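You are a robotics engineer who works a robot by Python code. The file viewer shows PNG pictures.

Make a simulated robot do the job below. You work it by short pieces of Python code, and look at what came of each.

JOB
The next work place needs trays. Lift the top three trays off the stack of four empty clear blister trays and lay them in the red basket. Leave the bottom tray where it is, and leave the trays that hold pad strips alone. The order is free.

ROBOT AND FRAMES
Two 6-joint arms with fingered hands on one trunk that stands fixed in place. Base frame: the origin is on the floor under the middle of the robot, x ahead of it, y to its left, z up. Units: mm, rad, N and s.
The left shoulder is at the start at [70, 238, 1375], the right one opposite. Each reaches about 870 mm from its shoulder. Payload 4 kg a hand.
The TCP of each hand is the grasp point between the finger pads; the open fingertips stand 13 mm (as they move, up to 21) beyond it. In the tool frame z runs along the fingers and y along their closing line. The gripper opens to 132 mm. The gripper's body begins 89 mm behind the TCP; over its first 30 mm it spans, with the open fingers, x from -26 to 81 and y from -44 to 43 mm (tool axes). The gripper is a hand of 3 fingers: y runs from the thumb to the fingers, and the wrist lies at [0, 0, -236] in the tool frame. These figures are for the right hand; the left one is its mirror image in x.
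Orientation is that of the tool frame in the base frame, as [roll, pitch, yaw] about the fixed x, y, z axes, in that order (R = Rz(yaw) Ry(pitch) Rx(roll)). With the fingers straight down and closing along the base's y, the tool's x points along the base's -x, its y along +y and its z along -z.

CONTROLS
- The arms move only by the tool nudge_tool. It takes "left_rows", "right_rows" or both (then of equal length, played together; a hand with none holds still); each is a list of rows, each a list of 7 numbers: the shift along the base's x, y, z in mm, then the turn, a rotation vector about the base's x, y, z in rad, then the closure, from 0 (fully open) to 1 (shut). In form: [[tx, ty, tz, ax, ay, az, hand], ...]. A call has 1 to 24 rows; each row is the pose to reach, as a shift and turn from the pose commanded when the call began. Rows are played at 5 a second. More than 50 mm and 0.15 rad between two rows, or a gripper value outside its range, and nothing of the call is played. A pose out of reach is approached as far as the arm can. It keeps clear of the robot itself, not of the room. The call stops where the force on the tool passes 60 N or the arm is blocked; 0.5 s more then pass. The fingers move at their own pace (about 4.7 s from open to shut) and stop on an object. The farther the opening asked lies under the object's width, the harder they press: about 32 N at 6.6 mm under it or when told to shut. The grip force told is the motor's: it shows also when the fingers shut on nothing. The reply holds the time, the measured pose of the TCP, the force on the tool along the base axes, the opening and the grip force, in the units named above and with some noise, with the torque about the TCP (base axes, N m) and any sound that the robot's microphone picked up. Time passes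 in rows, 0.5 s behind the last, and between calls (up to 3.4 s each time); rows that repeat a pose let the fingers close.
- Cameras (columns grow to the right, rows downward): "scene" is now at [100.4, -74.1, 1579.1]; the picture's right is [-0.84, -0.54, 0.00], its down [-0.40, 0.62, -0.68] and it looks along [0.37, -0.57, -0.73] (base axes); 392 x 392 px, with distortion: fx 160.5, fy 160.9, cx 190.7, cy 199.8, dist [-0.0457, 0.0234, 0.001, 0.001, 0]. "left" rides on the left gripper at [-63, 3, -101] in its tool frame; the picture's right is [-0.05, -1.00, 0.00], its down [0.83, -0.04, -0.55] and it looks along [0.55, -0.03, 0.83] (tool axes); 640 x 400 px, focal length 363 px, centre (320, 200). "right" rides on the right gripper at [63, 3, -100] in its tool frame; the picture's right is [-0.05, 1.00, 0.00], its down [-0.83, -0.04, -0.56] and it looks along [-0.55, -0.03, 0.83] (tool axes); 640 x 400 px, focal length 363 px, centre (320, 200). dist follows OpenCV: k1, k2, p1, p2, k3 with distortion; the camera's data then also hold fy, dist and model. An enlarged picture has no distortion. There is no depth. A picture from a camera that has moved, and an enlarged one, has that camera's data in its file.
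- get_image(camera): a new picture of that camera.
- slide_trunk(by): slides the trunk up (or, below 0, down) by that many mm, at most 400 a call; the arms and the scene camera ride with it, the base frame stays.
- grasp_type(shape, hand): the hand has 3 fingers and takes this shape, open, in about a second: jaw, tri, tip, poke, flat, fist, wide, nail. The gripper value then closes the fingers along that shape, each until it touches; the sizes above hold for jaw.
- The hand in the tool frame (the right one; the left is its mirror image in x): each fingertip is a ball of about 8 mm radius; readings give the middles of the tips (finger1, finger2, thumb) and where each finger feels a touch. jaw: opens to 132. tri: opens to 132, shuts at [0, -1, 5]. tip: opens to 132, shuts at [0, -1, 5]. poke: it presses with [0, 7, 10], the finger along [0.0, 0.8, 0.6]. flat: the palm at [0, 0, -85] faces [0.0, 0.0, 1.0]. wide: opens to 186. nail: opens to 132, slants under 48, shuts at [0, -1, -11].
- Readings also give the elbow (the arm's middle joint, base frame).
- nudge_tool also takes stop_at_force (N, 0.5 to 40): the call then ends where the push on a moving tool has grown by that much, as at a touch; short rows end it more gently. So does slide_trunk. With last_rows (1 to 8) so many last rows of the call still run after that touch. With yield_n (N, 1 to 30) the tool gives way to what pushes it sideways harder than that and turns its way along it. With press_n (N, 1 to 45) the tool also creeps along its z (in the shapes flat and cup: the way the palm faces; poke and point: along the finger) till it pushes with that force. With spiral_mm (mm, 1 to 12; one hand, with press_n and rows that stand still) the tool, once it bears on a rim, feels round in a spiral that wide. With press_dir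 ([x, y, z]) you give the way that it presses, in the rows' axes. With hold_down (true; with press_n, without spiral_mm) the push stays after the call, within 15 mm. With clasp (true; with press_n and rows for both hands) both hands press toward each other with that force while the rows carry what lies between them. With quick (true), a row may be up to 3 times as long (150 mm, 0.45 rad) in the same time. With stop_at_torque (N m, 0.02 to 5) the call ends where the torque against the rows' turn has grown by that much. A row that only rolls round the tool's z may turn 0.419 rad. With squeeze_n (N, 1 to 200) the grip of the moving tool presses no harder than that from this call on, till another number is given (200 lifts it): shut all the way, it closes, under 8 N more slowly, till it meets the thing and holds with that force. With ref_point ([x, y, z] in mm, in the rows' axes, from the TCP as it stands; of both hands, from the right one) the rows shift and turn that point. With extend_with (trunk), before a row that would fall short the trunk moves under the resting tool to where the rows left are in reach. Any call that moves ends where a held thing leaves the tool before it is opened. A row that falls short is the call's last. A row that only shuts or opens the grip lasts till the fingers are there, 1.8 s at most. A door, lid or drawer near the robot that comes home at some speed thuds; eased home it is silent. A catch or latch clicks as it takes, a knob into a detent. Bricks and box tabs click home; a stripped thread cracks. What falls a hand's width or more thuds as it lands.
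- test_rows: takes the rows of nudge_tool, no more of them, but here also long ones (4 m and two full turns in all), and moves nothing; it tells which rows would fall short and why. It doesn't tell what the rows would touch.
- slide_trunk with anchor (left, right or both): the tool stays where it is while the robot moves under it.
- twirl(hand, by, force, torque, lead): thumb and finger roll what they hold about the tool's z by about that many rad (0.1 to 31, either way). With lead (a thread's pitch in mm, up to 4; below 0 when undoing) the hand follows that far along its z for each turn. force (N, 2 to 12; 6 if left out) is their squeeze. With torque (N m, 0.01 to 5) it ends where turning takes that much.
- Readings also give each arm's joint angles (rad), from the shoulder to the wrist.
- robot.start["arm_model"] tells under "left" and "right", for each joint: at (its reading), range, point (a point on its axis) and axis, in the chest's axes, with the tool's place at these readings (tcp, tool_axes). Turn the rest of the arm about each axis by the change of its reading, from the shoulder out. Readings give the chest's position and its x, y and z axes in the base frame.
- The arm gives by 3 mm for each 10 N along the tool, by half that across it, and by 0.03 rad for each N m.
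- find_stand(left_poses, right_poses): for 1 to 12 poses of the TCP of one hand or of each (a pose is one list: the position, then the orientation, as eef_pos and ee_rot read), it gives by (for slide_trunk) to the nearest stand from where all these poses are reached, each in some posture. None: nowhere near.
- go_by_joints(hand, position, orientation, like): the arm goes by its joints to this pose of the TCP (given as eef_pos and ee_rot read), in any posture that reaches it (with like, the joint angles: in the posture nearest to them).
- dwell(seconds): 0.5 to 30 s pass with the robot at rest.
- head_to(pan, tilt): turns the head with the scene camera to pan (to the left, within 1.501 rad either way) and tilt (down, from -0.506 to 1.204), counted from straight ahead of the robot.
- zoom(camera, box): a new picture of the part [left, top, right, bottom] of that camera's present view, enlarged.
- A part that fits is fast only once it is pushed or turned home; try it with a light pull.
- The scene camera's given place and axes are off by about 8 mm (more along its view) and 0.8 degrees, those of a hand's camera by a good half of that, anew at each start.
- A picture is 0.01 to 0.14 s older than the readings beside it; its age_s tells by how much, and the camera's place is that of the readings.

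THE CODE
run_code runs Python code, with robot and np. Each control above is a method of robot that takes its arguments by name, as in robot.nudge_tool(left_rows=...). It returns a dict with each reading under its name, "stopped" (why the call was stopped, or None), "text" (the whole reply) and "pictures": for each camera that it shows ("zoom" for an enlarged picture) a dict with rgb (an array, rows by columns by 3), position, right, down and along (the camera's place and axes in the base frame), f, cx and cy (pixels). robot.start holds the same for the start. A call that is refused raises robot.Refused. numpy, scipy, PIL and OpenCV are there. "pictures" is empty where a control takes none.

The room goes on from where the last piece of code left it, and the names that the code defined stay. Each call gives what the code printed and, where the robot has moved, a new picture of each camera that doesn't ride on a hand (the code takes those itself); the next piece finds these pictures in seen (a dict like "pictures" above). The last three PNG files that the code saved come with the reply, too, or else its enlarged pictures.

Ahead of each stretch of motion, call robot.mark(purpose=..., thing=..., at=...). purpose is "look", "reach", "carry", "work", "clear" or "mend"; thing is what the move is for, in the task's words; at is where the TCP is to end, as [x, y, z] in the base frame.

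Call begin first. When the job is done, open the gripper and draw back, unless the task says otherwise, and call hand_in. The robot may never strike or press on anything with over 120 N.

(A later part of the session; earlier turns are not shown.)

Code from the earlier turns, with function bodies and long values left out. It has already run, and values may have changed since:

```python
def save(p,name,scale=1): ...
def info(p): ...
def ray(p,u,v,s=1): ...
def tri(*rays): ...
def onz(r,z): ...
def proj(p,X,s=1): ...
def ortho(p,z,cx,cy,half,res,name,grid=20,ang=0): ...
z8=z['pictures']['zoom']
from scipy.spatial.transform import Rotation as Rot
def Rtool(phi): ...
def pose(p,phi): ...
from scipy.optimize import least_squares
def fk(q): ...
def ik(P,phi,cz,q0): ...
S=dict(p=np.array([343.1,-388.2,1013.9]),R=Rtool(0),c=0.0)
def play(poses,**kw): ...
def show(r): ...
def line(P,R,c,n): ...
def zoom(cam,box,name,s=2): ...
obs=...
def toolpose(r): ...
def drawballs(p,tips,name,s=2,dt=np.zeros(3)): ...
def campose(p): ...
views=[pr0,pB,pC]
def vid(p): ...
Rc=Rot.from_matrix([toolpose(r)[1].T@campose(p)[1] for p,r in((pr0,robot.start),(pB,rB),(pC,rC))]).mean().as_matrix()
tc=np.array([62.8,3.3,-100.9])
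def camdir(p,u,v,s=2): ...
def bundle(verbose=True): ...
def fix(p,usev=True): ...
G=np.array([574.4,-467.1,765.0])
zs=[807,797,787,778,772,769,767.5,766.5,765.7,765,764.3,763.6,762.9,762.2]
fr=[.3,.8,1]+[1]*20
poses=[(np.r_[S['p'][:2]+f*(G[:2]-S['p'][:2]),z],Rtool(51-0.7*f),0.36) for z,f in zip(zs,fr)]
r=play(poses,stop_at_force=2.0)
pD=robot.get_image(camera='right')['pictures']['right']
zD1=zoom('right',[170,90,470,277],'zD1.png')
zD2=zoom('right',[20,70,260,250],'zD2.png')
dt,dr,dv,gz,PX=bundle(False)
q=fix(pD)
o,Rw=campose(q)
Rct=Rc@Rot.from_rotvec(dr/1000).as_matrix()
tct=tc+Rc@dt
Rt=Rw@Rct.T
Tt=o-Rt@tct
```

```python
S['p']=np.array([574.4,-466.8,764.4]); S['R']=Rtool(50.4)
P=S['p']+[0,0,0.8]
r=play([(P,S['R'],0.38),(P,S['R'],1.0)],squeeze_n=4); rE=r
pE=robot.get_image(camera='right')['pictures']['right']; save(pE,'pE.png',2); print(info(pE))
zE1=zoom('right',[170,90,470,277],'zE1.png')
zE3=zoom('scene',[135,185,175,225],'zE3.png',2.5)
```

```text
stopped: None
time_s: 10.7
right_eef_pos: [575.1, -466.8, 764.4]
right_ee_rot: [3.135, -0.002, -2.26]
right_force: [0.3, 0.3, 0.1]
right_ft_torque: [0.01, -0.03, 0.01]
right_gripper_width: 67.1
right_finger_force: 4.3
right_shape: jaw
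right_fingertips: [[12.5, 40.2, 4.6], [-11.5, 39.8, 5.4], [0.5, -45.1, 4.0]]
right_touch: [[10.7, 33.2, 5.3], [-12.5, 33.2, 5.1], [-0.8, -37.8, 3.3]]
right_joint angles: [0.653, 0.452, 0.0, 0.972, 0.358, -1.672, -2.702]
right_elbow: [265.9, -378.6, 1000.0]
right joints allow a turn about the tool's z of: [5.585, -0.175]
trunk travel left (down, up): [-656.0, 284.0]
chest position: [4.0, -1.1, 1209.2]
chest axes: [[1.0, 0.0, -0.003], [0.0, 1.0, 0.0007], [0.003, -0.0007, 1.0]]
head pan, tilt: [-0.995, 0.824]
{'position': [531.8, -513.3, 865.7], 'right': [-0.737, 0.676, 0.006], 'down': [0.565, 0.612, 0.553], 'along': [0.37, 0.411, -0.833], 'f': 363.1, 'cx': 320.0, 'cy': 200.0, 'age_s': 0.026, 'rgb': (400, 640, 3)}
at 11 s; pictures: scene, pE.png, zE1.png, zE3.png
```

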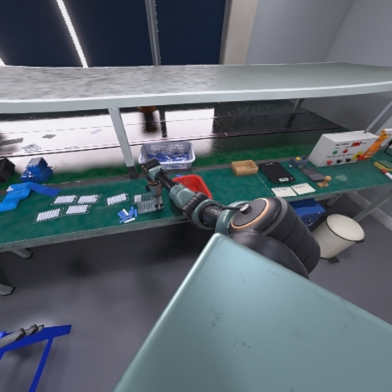

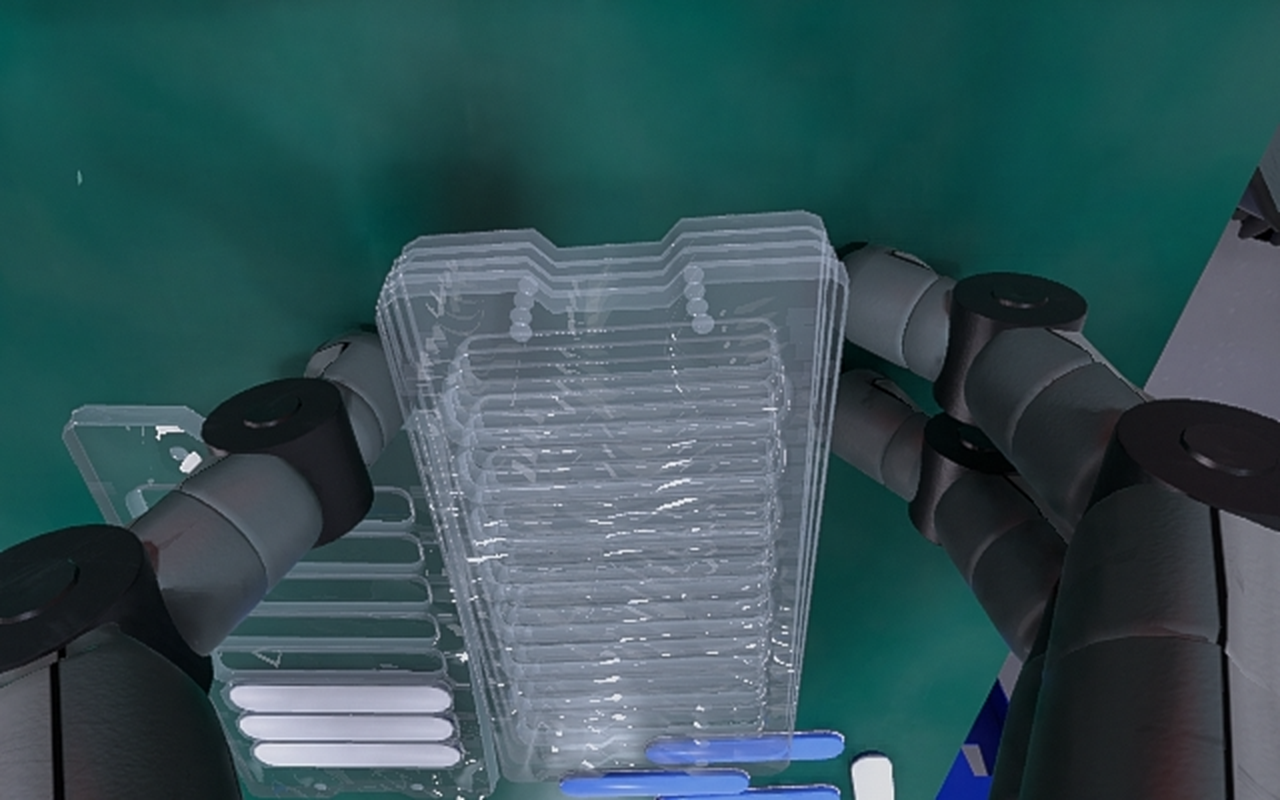

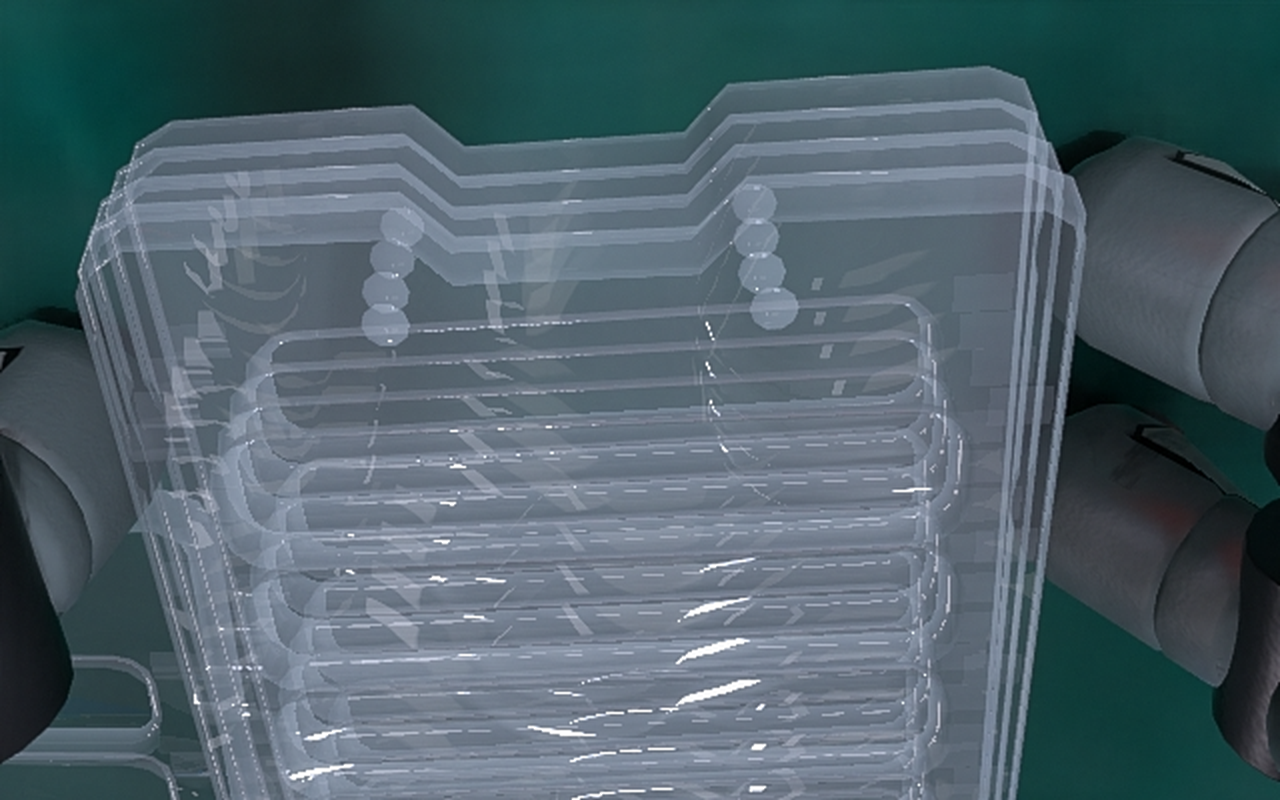

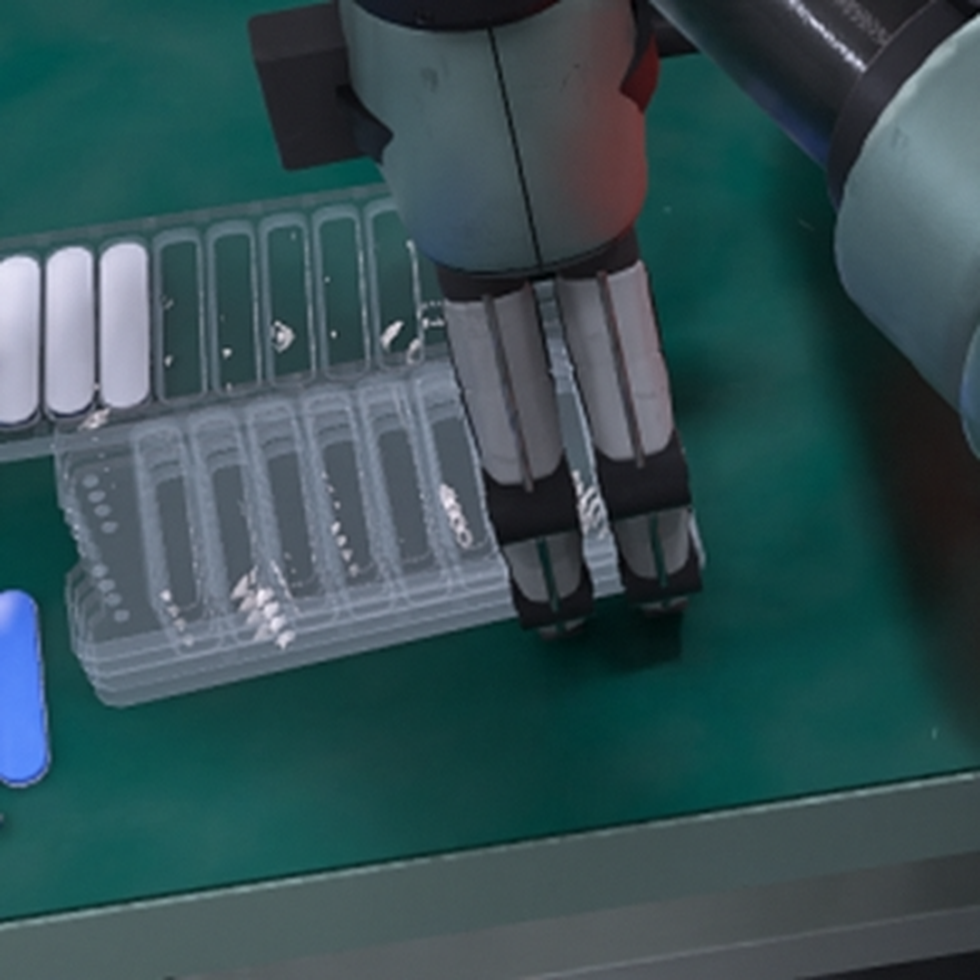

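```python
robot.mark(purpose='carry',thing='top three empty blister trays, to the red basket',at=[414,-566,766])
P=S['p'].copy()
r=play([(P+[0,0,d],S['R'],1.0) for d in (1.5,5,10,15,18)]); rF=r
pF=robot.get_image(camera='right')['pictures']['right']; save(pF,'pF.png',2); print(info(pF))
zF1=zoom('right',[170,60,470,247],'zF1.png')
zF3=zoom('scene',[130,183,170,223],'zF3.png',2.5)
```

```text
stopped: None
time_s: 12.2
right_eef_pos: [573.7, -465.6, 782.4]
right_ee_rot: [3.135, -0.002, -2.26]
right_force: [-0.4, 0.2, -0.7]
right_ft_torque: [0.01, 0.01, 0.03]
right_gripper_width: 67.5
right_finger_force: 4.2
right_shape: jaw
right_fingertips: [[12.8, 39.8, 4.8], [-12.0, 39.3, 5.0], [0.5, -45.1, 4.0]]
right_touch: [[10.2, 32.8, 4.8], [-12.8, 33.3, 4.7], [-0.2, -37.9, 5.0]]
right_joint angles: [0.653, 0.464, 0.0, 1.026, 0.37, -1.724, -2.69]
right_elbow: [267.8, -383.7, 1002.2]
right joints allow a turn about the tool's z of: [5.585, -0.175]
trunk travel left (down, up): [-656.0, 284.0]
chest position: [4.1, -1.0, 1209.2]
chest axes: [[1.0, 0.0, -0.003], [0.0, 1.0, 0.0007], [0.003, -0.0007, 1.0]]
head pan, tilt: [-0.995, 0.824]
{'position': [532.4, -514.3, 883.6], 'right': [-0.737, 0.676, 0.005], 'down': [0.565, 0.612, 0.553], 'along': [0.371, 0.411, -0.833], 'f': 363.1, 'cx': 320.0, 'cy': 200.0, 'age_s': 0.022, 'rgb': (400, 640, 3)}
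at 12 s; pictures: scene, pF.png, zF1.png, zF3.png
```

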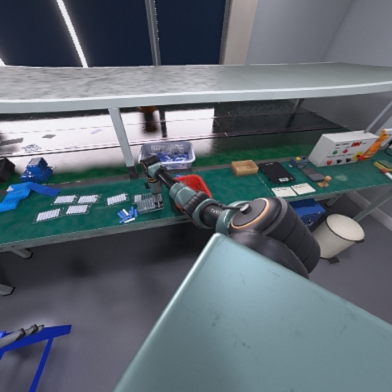

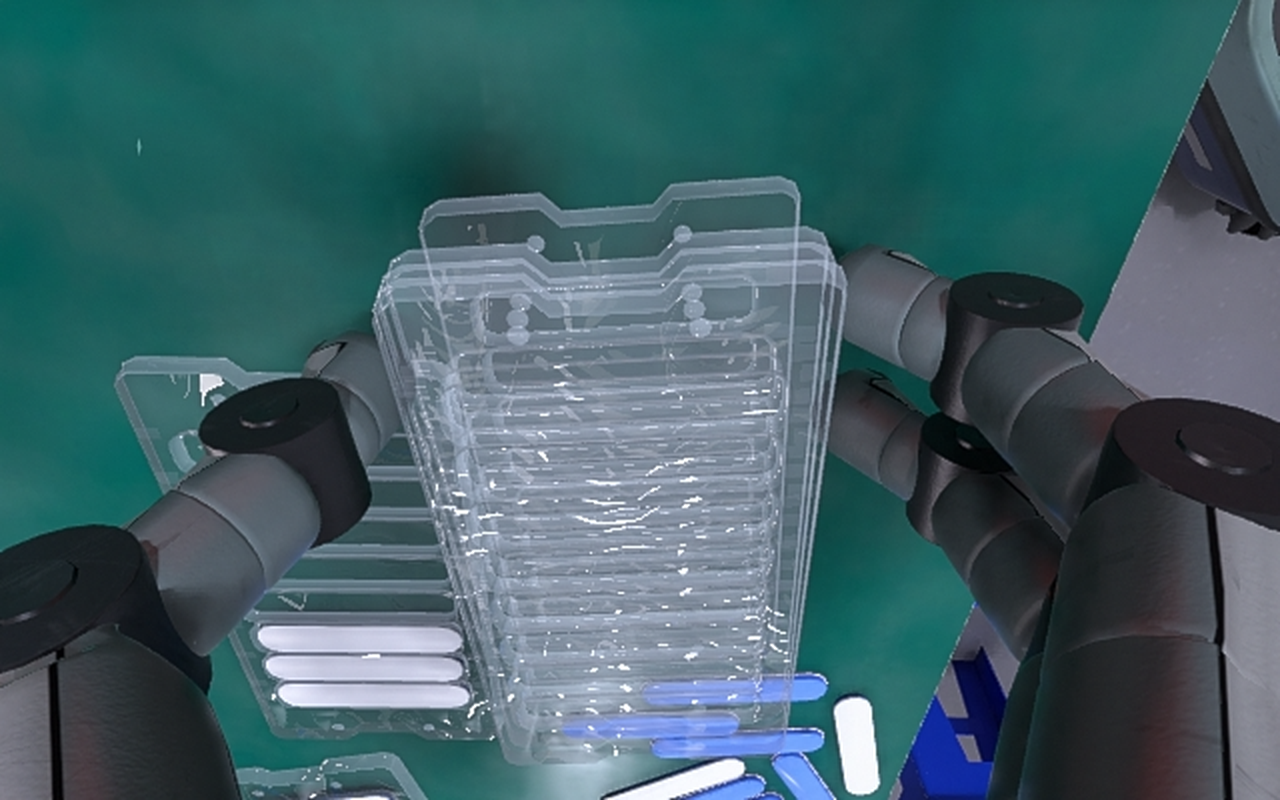

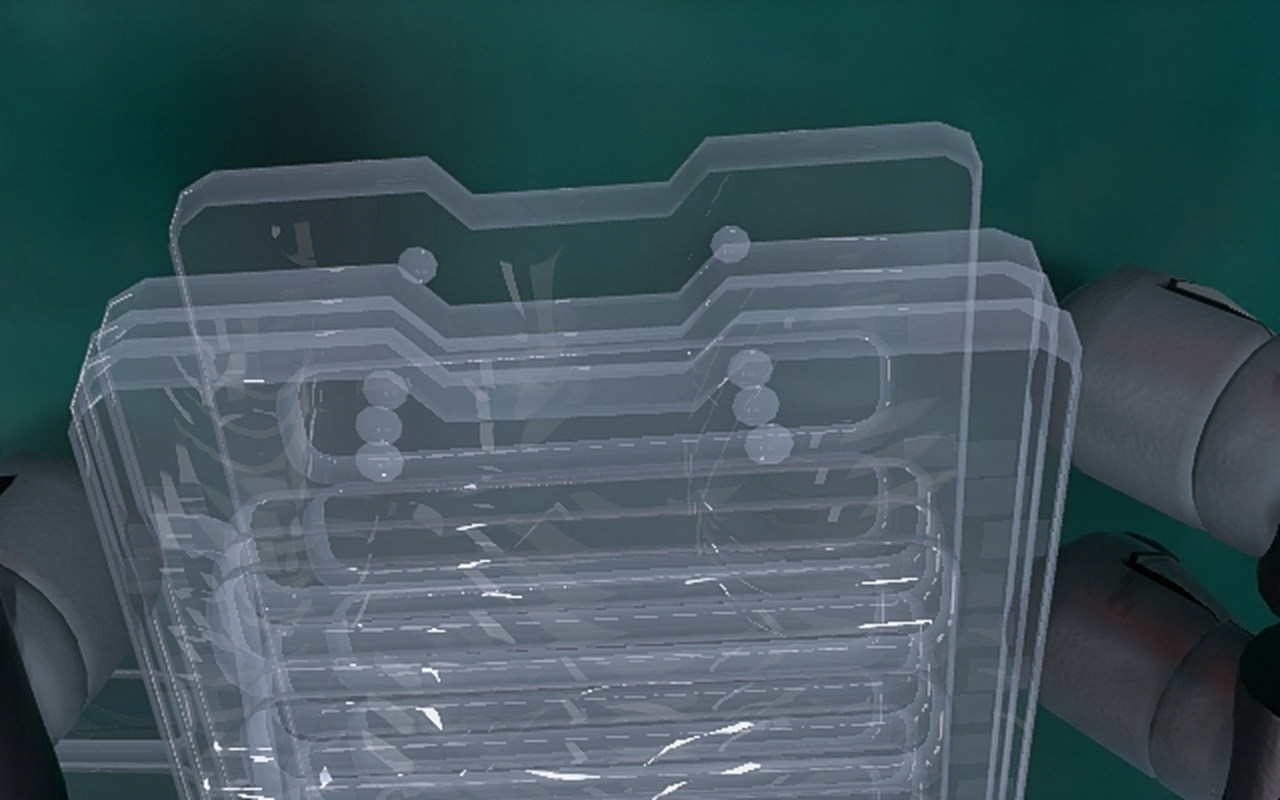

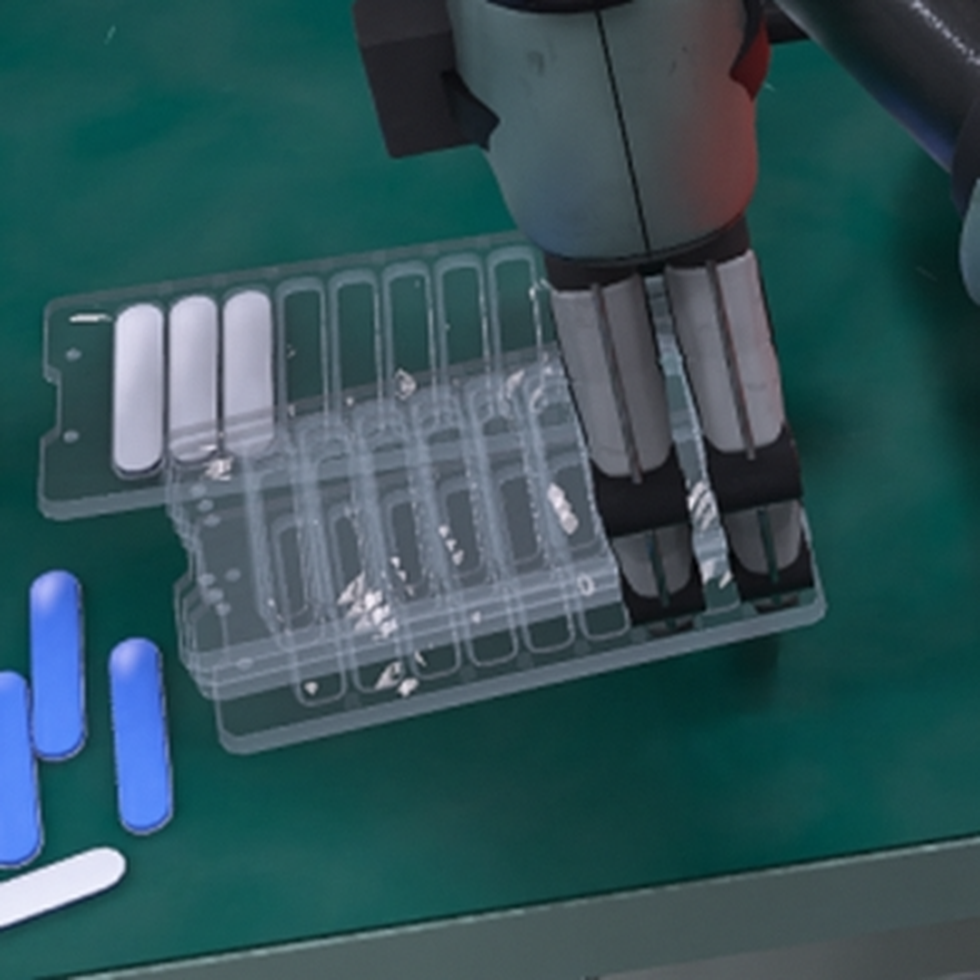

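```python
q=fix(z8)
ortho(q,754,448,-594,170,0.34,'o1.png',20,np.radians(-39))
ortho(q,832,448,-594,170,0.34,'o2.png',20,np.radians(-39))
zF2=zoom('right',[230,290,410,400],'zF2.png')
```

```text
at 12 s; pictures: o1.png, o2.png, zF2.png
```

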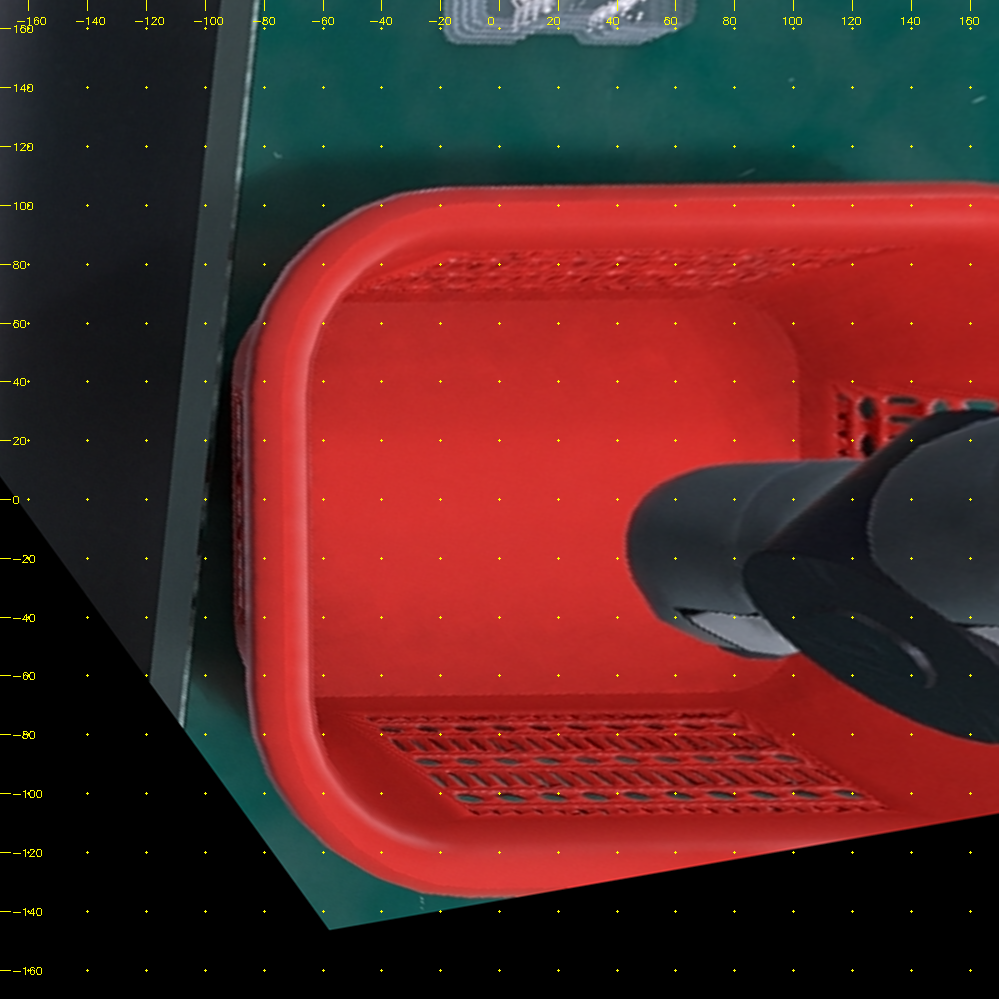

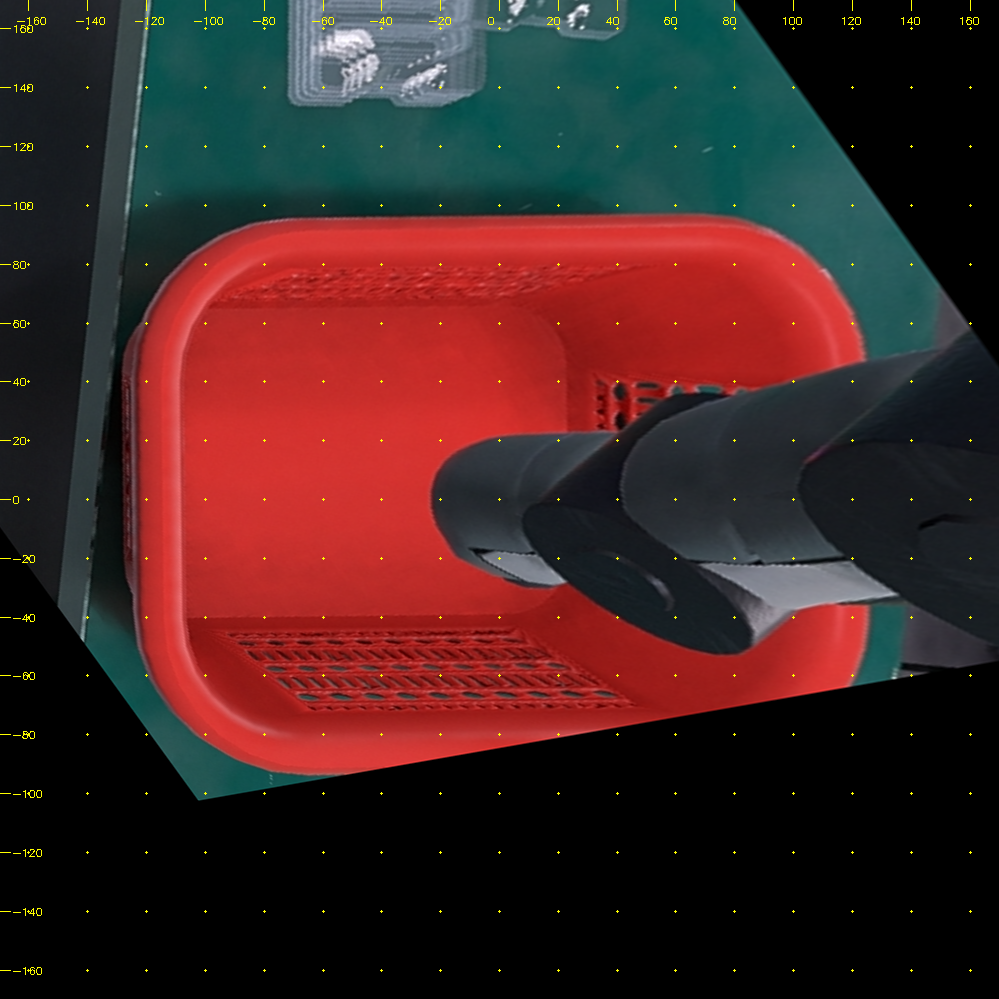

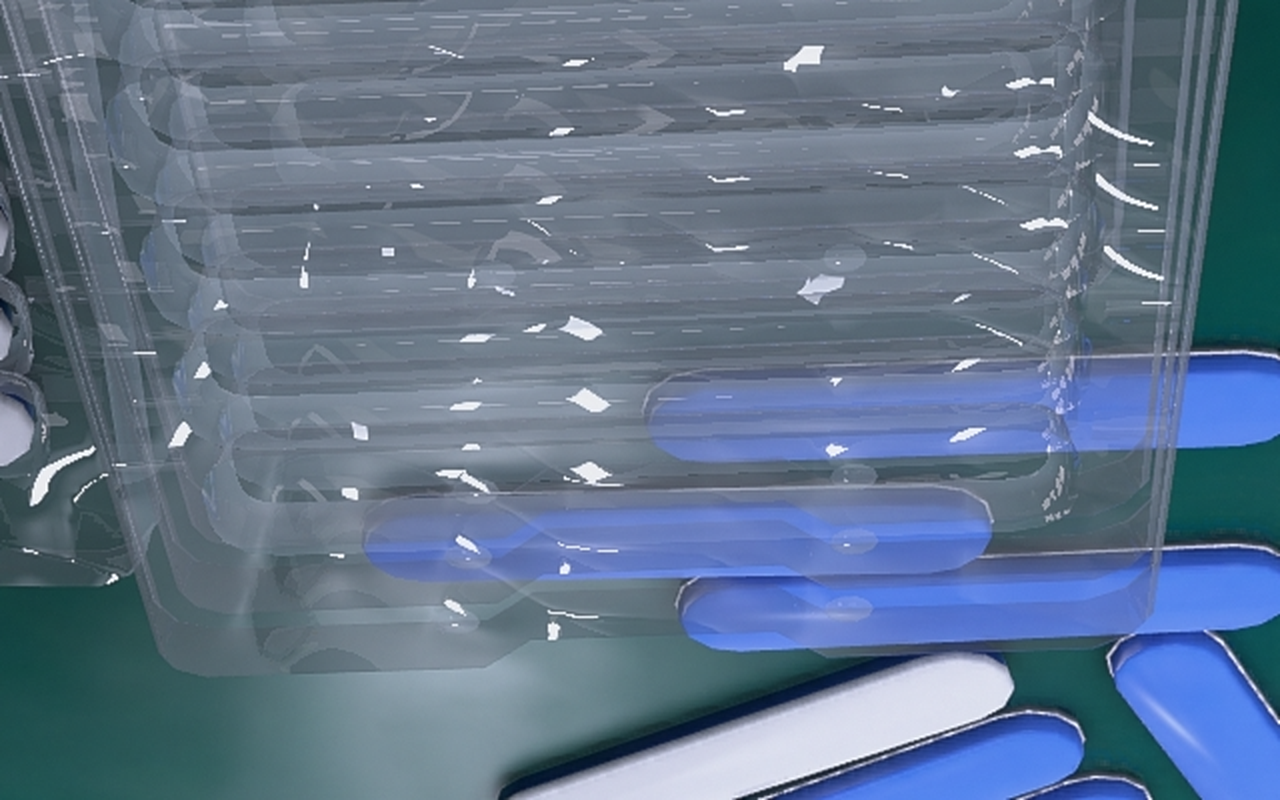

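```python
def tray_(p,u,v): return tct,Rct@camdir(p,u,v)
def onx(r,x): o,d=r; return o+d*(x-o[0])/d[0]
for nm,p,uv,x in [('f mid closed',pE,(1226,447),22),('f dist closed',pE,(1020,298),21),('f mid 83',pD,(1270,460),22),('th mid closed',pE,(25,590),11),('th mid 83',pD,(15,595),11),('th dist',pE,(272,408),10),('f mid inner edge',pE,(1117,440),22),('th inner',pE,(142,560),11)]:
    print(nm,onx(tray_(p,*uv),x))
def traypose(o4):
    M=np.array([[59.1,-13.5,0],[59.1,13.5,0],[-59.1,-13.5,0],[-59.1,13.5,0]])
    def f(x):
        X=Rot.from_rotvec(x[3:]).apply(M)+x[:3]
        return np.r_[np.concatenate([np.cross(P-tct,tray_(*a)[1]) for P,a in zip(X,o4)]),x[3]*5]
    s=least_squares(f,[-45,-2,-5,0,0,0]); print(s.x[:3],np.degrees(s.x[3:]),s.cost); return s.x
traypose([(zF1,379,461),(zF1,769,443),(zF2,457,620),(zF2,848,609)])
print('bottom dots',onz(ray(fix(zF1),418,265,2),756.2),onz(ray(fix(zF1),730,244,2),756.2),PX['d_bot1'],PX['d_bot2'])
# plan the carry
from scipy.interpolate import PchipInterpolator
B=np.array([423.,-571.])
def ss(t): t=np.clip(t,0,1); return t*t*(3-2*t)
P0=S['p'].copy(); carry=[]
for i in range(1,21):
    s=ss((i-3)/17); z=P0[2]+(875-P0[2])*ss(i/7)-15*ss((i-16)/4)
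    carry.append((np.r_[P0[:2]+s*(B-P0[:2]),z],Rtool(50.4+s*(-38.6-50.4)),1.0))
q=np.array(rF['right_joint angles'])
for (P,R,c) in carry:
    phi=np.degrees((R*Rtool(0).inv()).as_rotvec()[2]); q,c,el=ik(P,phi,1209.2,q); print(P,round(phi),q,round(c,1))
print(robot.test_rows(right_rows=[list(map(float,np.r_[P-S['p'],(R*S['R'].inv()).as_rotvec(),c])) for P,R,c in carry])['text'])
```

```text
f mid closed [ 22.    54.51 -49.32]
f dist closed [ 21.    50.69 -16.85]
f mid 83 [ 22.    56.91 -51.32]
th mid closed [ 11.   -60.06 -50.4 ]
th mid 83 [ 11.   -60.64 -51.01]
th dist [ 10.   -49.17 -17.52]
f mid inner edge [ 22.    45.9  -47.66]
th inner [ 11.   -50.1  -46.85]
[-45.91  -3.08  -3.13] [0.16 2.56 0.45] 0.007268873028581258
bottom dots [ 577.96 -489.91  756.2 ] [ 556.98 -473.12  756.2 ] [ 575.69 -486.89  756.15] [ 554.87 -469.76  756.18]
[ 574.4  -466.8   788.29] 50 [ 0.66  0.47  0.    1.02  0.37 -1.73 -2.69] 0.0
[ 574.4 -466.8  801.4] 50 [ 0.67  0.47  0.    1.05  0.37 -1.76 -2.68] 0.0
[ 574.4  -466.8   819.33] 50 [ 0.68  0.48  0.    1.08  0.38 -1.81 -2.68] 0.0
[ 572.89 -467.84  838.87] 50 [ 0.69  0.5   0.    1.13  0.39 -1.86 -2.65] 0.0
[ 568.61 -470.79  856.8 ] 47 [ 0.69  0.52  0.    1.17  0.42 -1.91 -2.6 ] 0.0
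[ 561.92 -475.39  869.91] 43 [ 0.68  0.55  0.    1.21  0.45 -1.94 -2.52] 0.0
[ 553.2  -481.39  875.  ] 38 [ 0.66  0.58  0.    1.25  0.48 -1.96 -2.42] 0.0
[ 542.81 -488.54  875.  ] 32 [ 0.63  0.61  0.    1.29  0.53 -1.96 -2.3 ] 0.0
[ 531.13 -496.58  875.  ] 25 [ 0.59  0.65  0.    1.32  0.58 -1.96 -2.17] 0.0
[ 518.53 -505.25  875.  ] 18 [ 0.54  0.7   0.    1.36  0.64 -1.95 -2.02] 0.0
[ 505.37 -514.31  875.  ] 10 [ 0.5   0.75  0.    1.39  0.7  -1.94 -1.87] 0.0
[ 492.03 -523.49  875.  ] 2 [ 0.45  0.81  0.    1.43  0.77 -1.92 -1.72] 0.0
[ 478.87 -532.55  875.  ] -6 [ 0.39  0.87  0.    1.46  0.84 -1.89 -1.56] 0.0
[ 466.27 -541.22  875.  ] -13 [ 0.34  0.93  0.    1.48  0.91 -1.85 -1.41] 0.0
[ 454.59 -549.26  875.  ] -20 [ 0.28  1.    0.    1.5   0.98 -1.81 -1.28] 0.0
[ 444.2  -556.41  875.  ] -26 [ 0.22  1.06  0.    1.52  1.05 -1.77 -1.16] 0.0
[ 435.48 -562.41  872.66] -31 [ 0.16  1.11  0.    1.53  1.11 -1.72 -1.06] 0.0
[ 428.79 -567.01  867.5 ] -35 [ 0.12  1.15  0.    1.53  1.15 -1.67 -0.99] 0.0
[ 424.51 -569.96  862.34] -38 [ 0.08  1.17  0.    1.53  1.17 -1.64 -0.95] 0.0
[ 423. -571.  860.] -39 [ 0.07  1.18  0.    1.53  1.17 -1.63 -0.93] 0.0
every row is in reach
right fingertips at the last pose, as now bent (base frame): [[438.0, -533.0, 855.0], [457.0, -548.0, 855.0], [395.0, -606.0, 856.0]]
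at 12 s; pictures: scene
```

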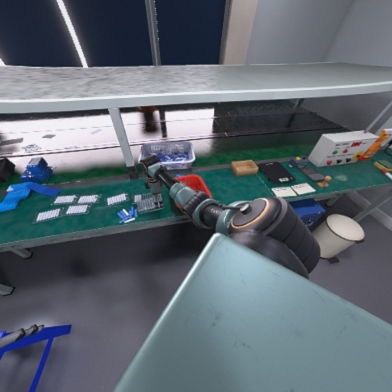

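```python
carry2=[(P,R*Rot.from_euler('y',-2.5*ss((i+1)/14),degrees=True),c) for i,(P,R,c) in enumerate(carry)]
robot.mark(purpose='carry',thing='top three empty blister trays, to the red basket',at=[423,-571,768])
r=play(carry2,squeeze_n=7); rG=r
pG=robot.get_image(camera='right')['pictures']['right']; save(pG,'pG.png',2); print(info(pG))
zG1=zoom('right',[170,60,470,247],'zG1.png')
zG2=zoom('right',[230,290,410,400],'zG2.png')
```

```text
stopped: None
time_s: 16.6
right_eef_pos: [423.8, -570.5, 860.5]
right_ee_rot: [3.137, 0.039, 2.465]
right_force: [-0.8, 0.7, -1.4]
right_ft_torque: [0.01, -0.02, 0.01]
right_gripper_width: 66.3
right_finger_force: 7.0
right_shape: jaw
right_fingertips: [[12.8, 39.8, 4.8], [-12.0, 39.3, 5.0], [0.5, -45.1, 4.0]]
right_touch: [[10.9, 32.7, 4.0], [-12.3, 32.2, 7.2], [-0.3, -38.7, 4.9]]
right_joint angles: [-0.023, 1.26, 0.0, 1.597, 1.236, -1.522, -0.869]
right_elbow: [97.6, -543.0, 1114.0]
right joints allow a turn about the tool's z of: [3.84, -2.094]
trunk travel left (down, up): [-656.0, 284.0]
chest position: [3.0, -1.1, 1210.0]
chest axes: [[1.0, 0.0, -0.0023], [0.0, 1.0, 0.0013], [0.0023, -0.0013, 1.0]]
head pan, tilt: [-0.995, 0.824]
{'position': [372.1, -526.4, 958.7], 'right': [0.665, 0.747, 0.006], 'down': [0.603, -0.542, 0.586], 'along': [0.441, -0.386, -0.81], 'f': 363.1, 'cx': 320.0, 'cy': 200.0, 'age_s': 0.021, 'rgb': (400, 640, 3)}
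at 17 s; pictures: scene, pG.png, zG1.png, zG2.png
```

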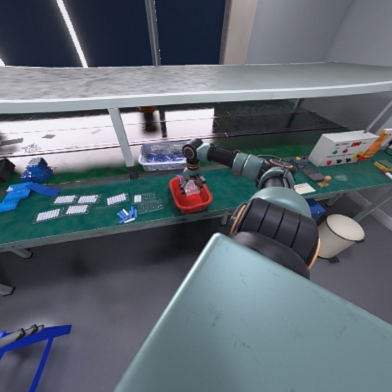

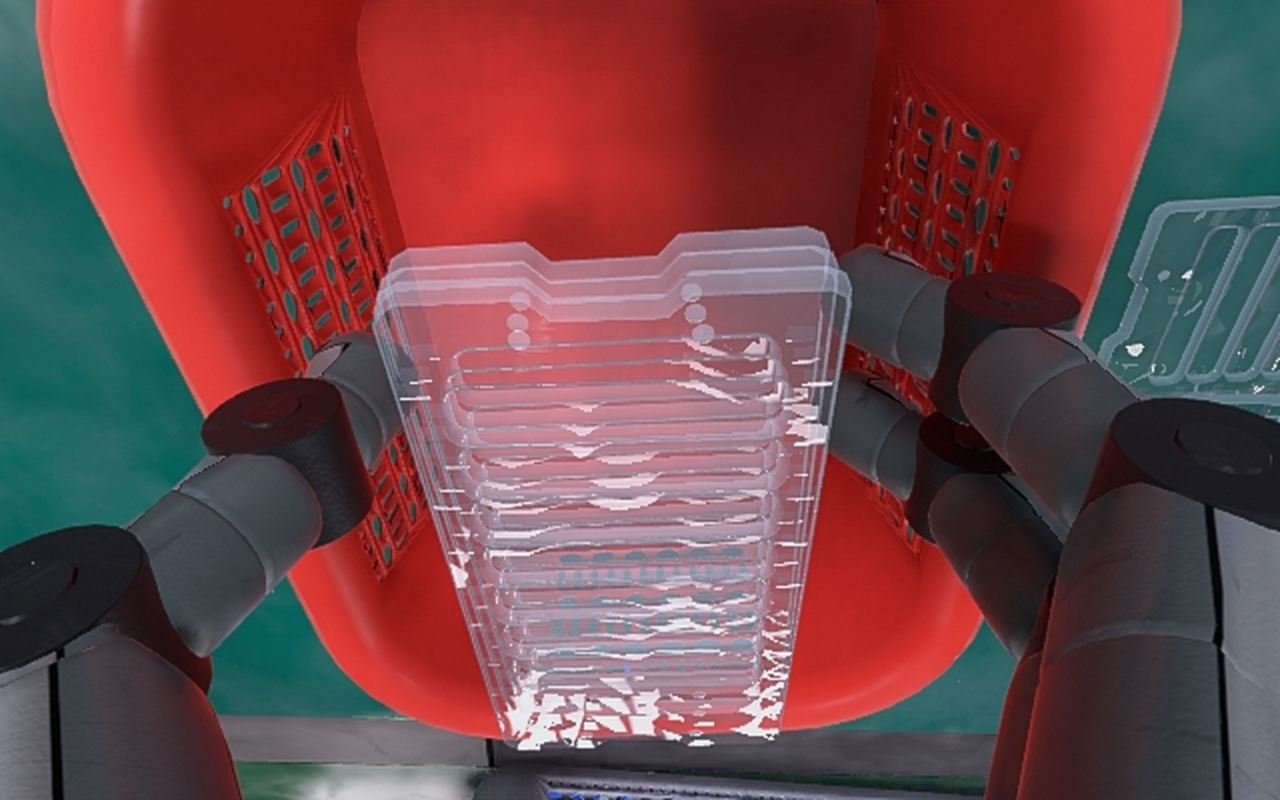

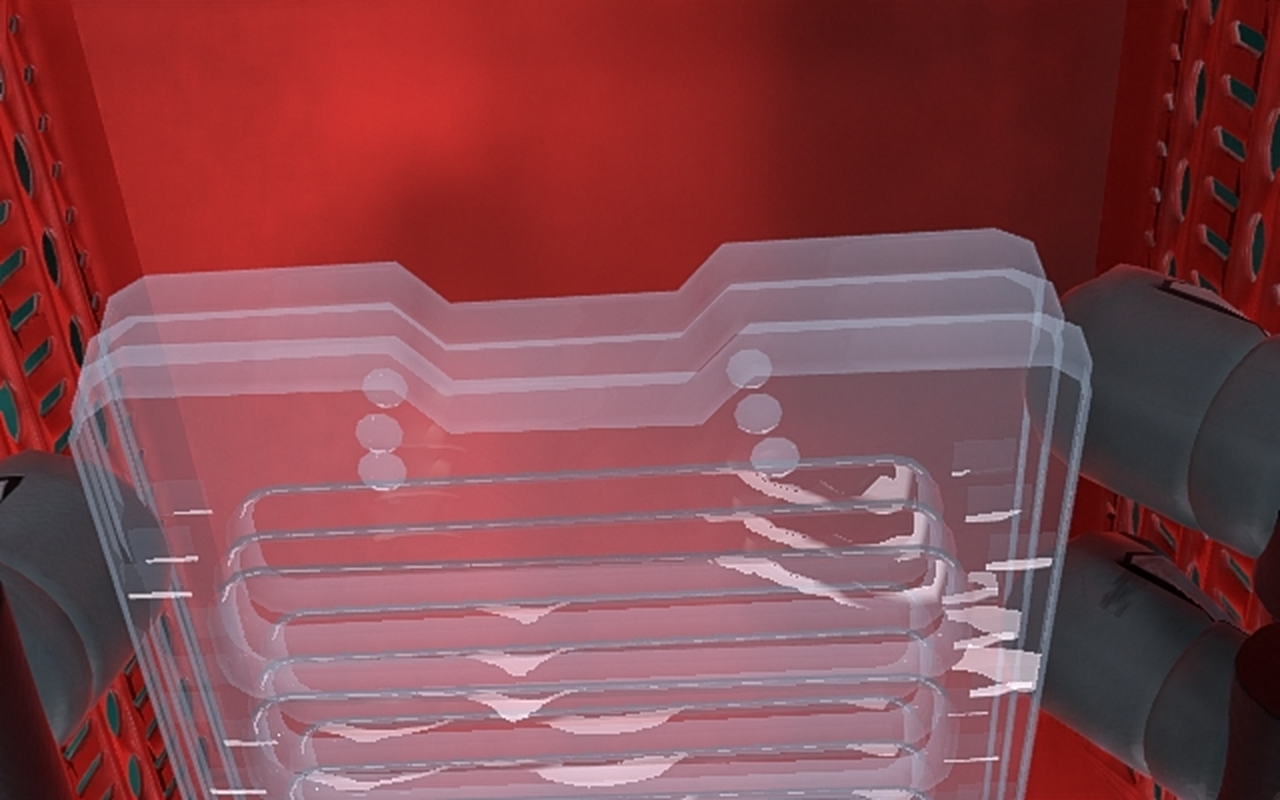

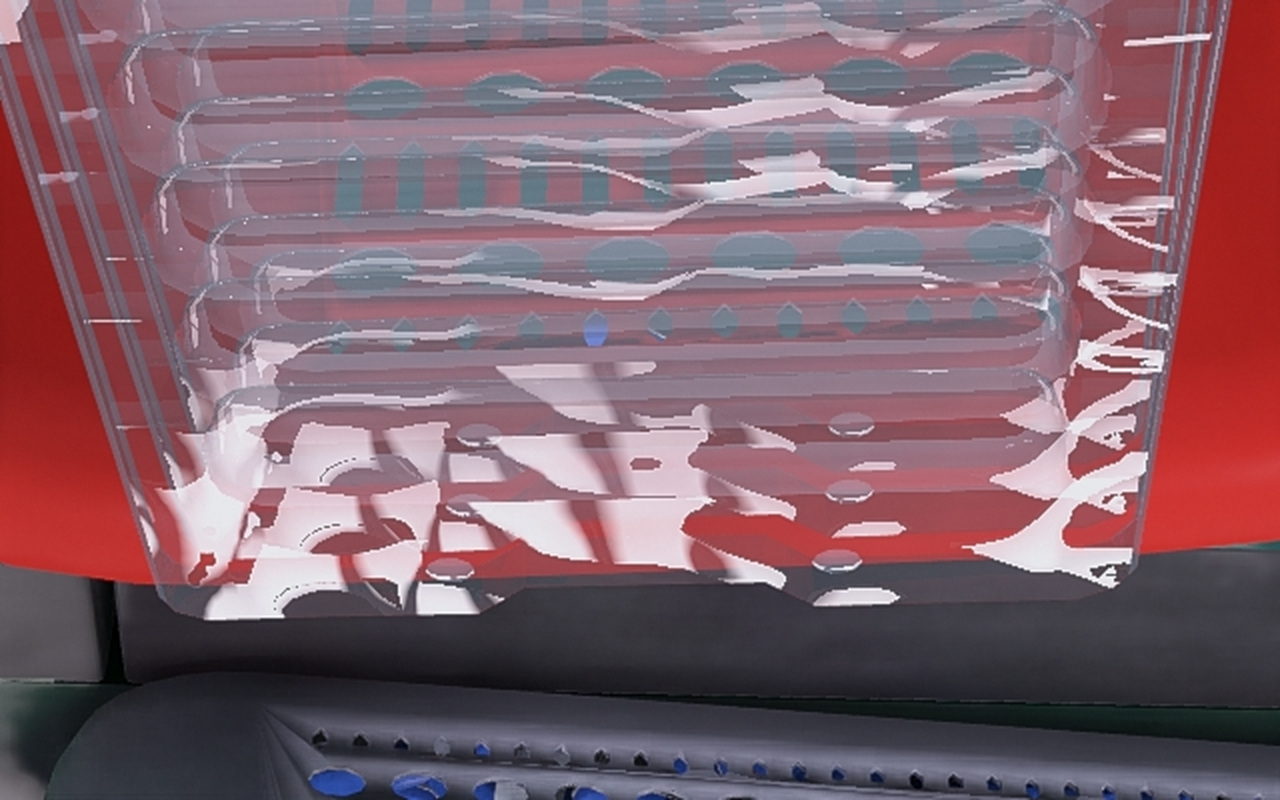

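```python
xt=traypose([(zG1,381,470),(zG1,775,456),(zG2,449,570),(zG2,836,560)])
xb=traypose([(zG1,384,388),(zG1,749,368),(zG2,479,435),(zG2,851,424)])
def campt(p,u,v,s=2): return ray(fix(p),u,v,s)
ax=np.array([np.cos(np.radians(-38.6)),np.sin(np.radians(-38.6)),0]); lat=np.array([-ax[1],ax[0],0]); T=np.array(rG['right_eef_pos'])
for z in (751,754,757,760):
    L=[onz(campt(pG,400,232),z),onz(campt(pG,857,235),z),onz(campt(z8,200,295),z),onz(campt(z8,515,488),z)]
    print(z,[round((x-T)@lat,1) for x in L])
ortho(fix(pG),754,T[0],T[1],170,0.34,'o1.png',20,np.radians(-38.6))
ortho(fix(pG),826,T[0],T[1],170,0.34,'o2.png',20,np.radians(-38.6))
zG3=zoom('scene',[125,150,225,230],'zG3.png',2.5)
```

```text
[-45.81  -3.25  -2.12] [0.14 4.96 0.93] 7.986845341886166e-05
[-44.53  -2.96   8.02] [-0.4   4.49 -0.42] 0.001839939363945652
751 [np.float64(-71.9), np.float64(66.0), np.float64(-69.4), np.float64(66.0)]
754 [np.float64(-70.8), np.float64(65.1), np.float64(-68.4), np.float64(65.9)]
757 [np.float64(-69.7), np.float64(64.2), np.float64(-67.4), np.float64(65.8)]
760 [np.float64(-68.6), np.float64(63.3), np.float64(-66.3), np.float64(65.7)]
at 17 s; pictures: o1.png, o2.png, zG3.png
```

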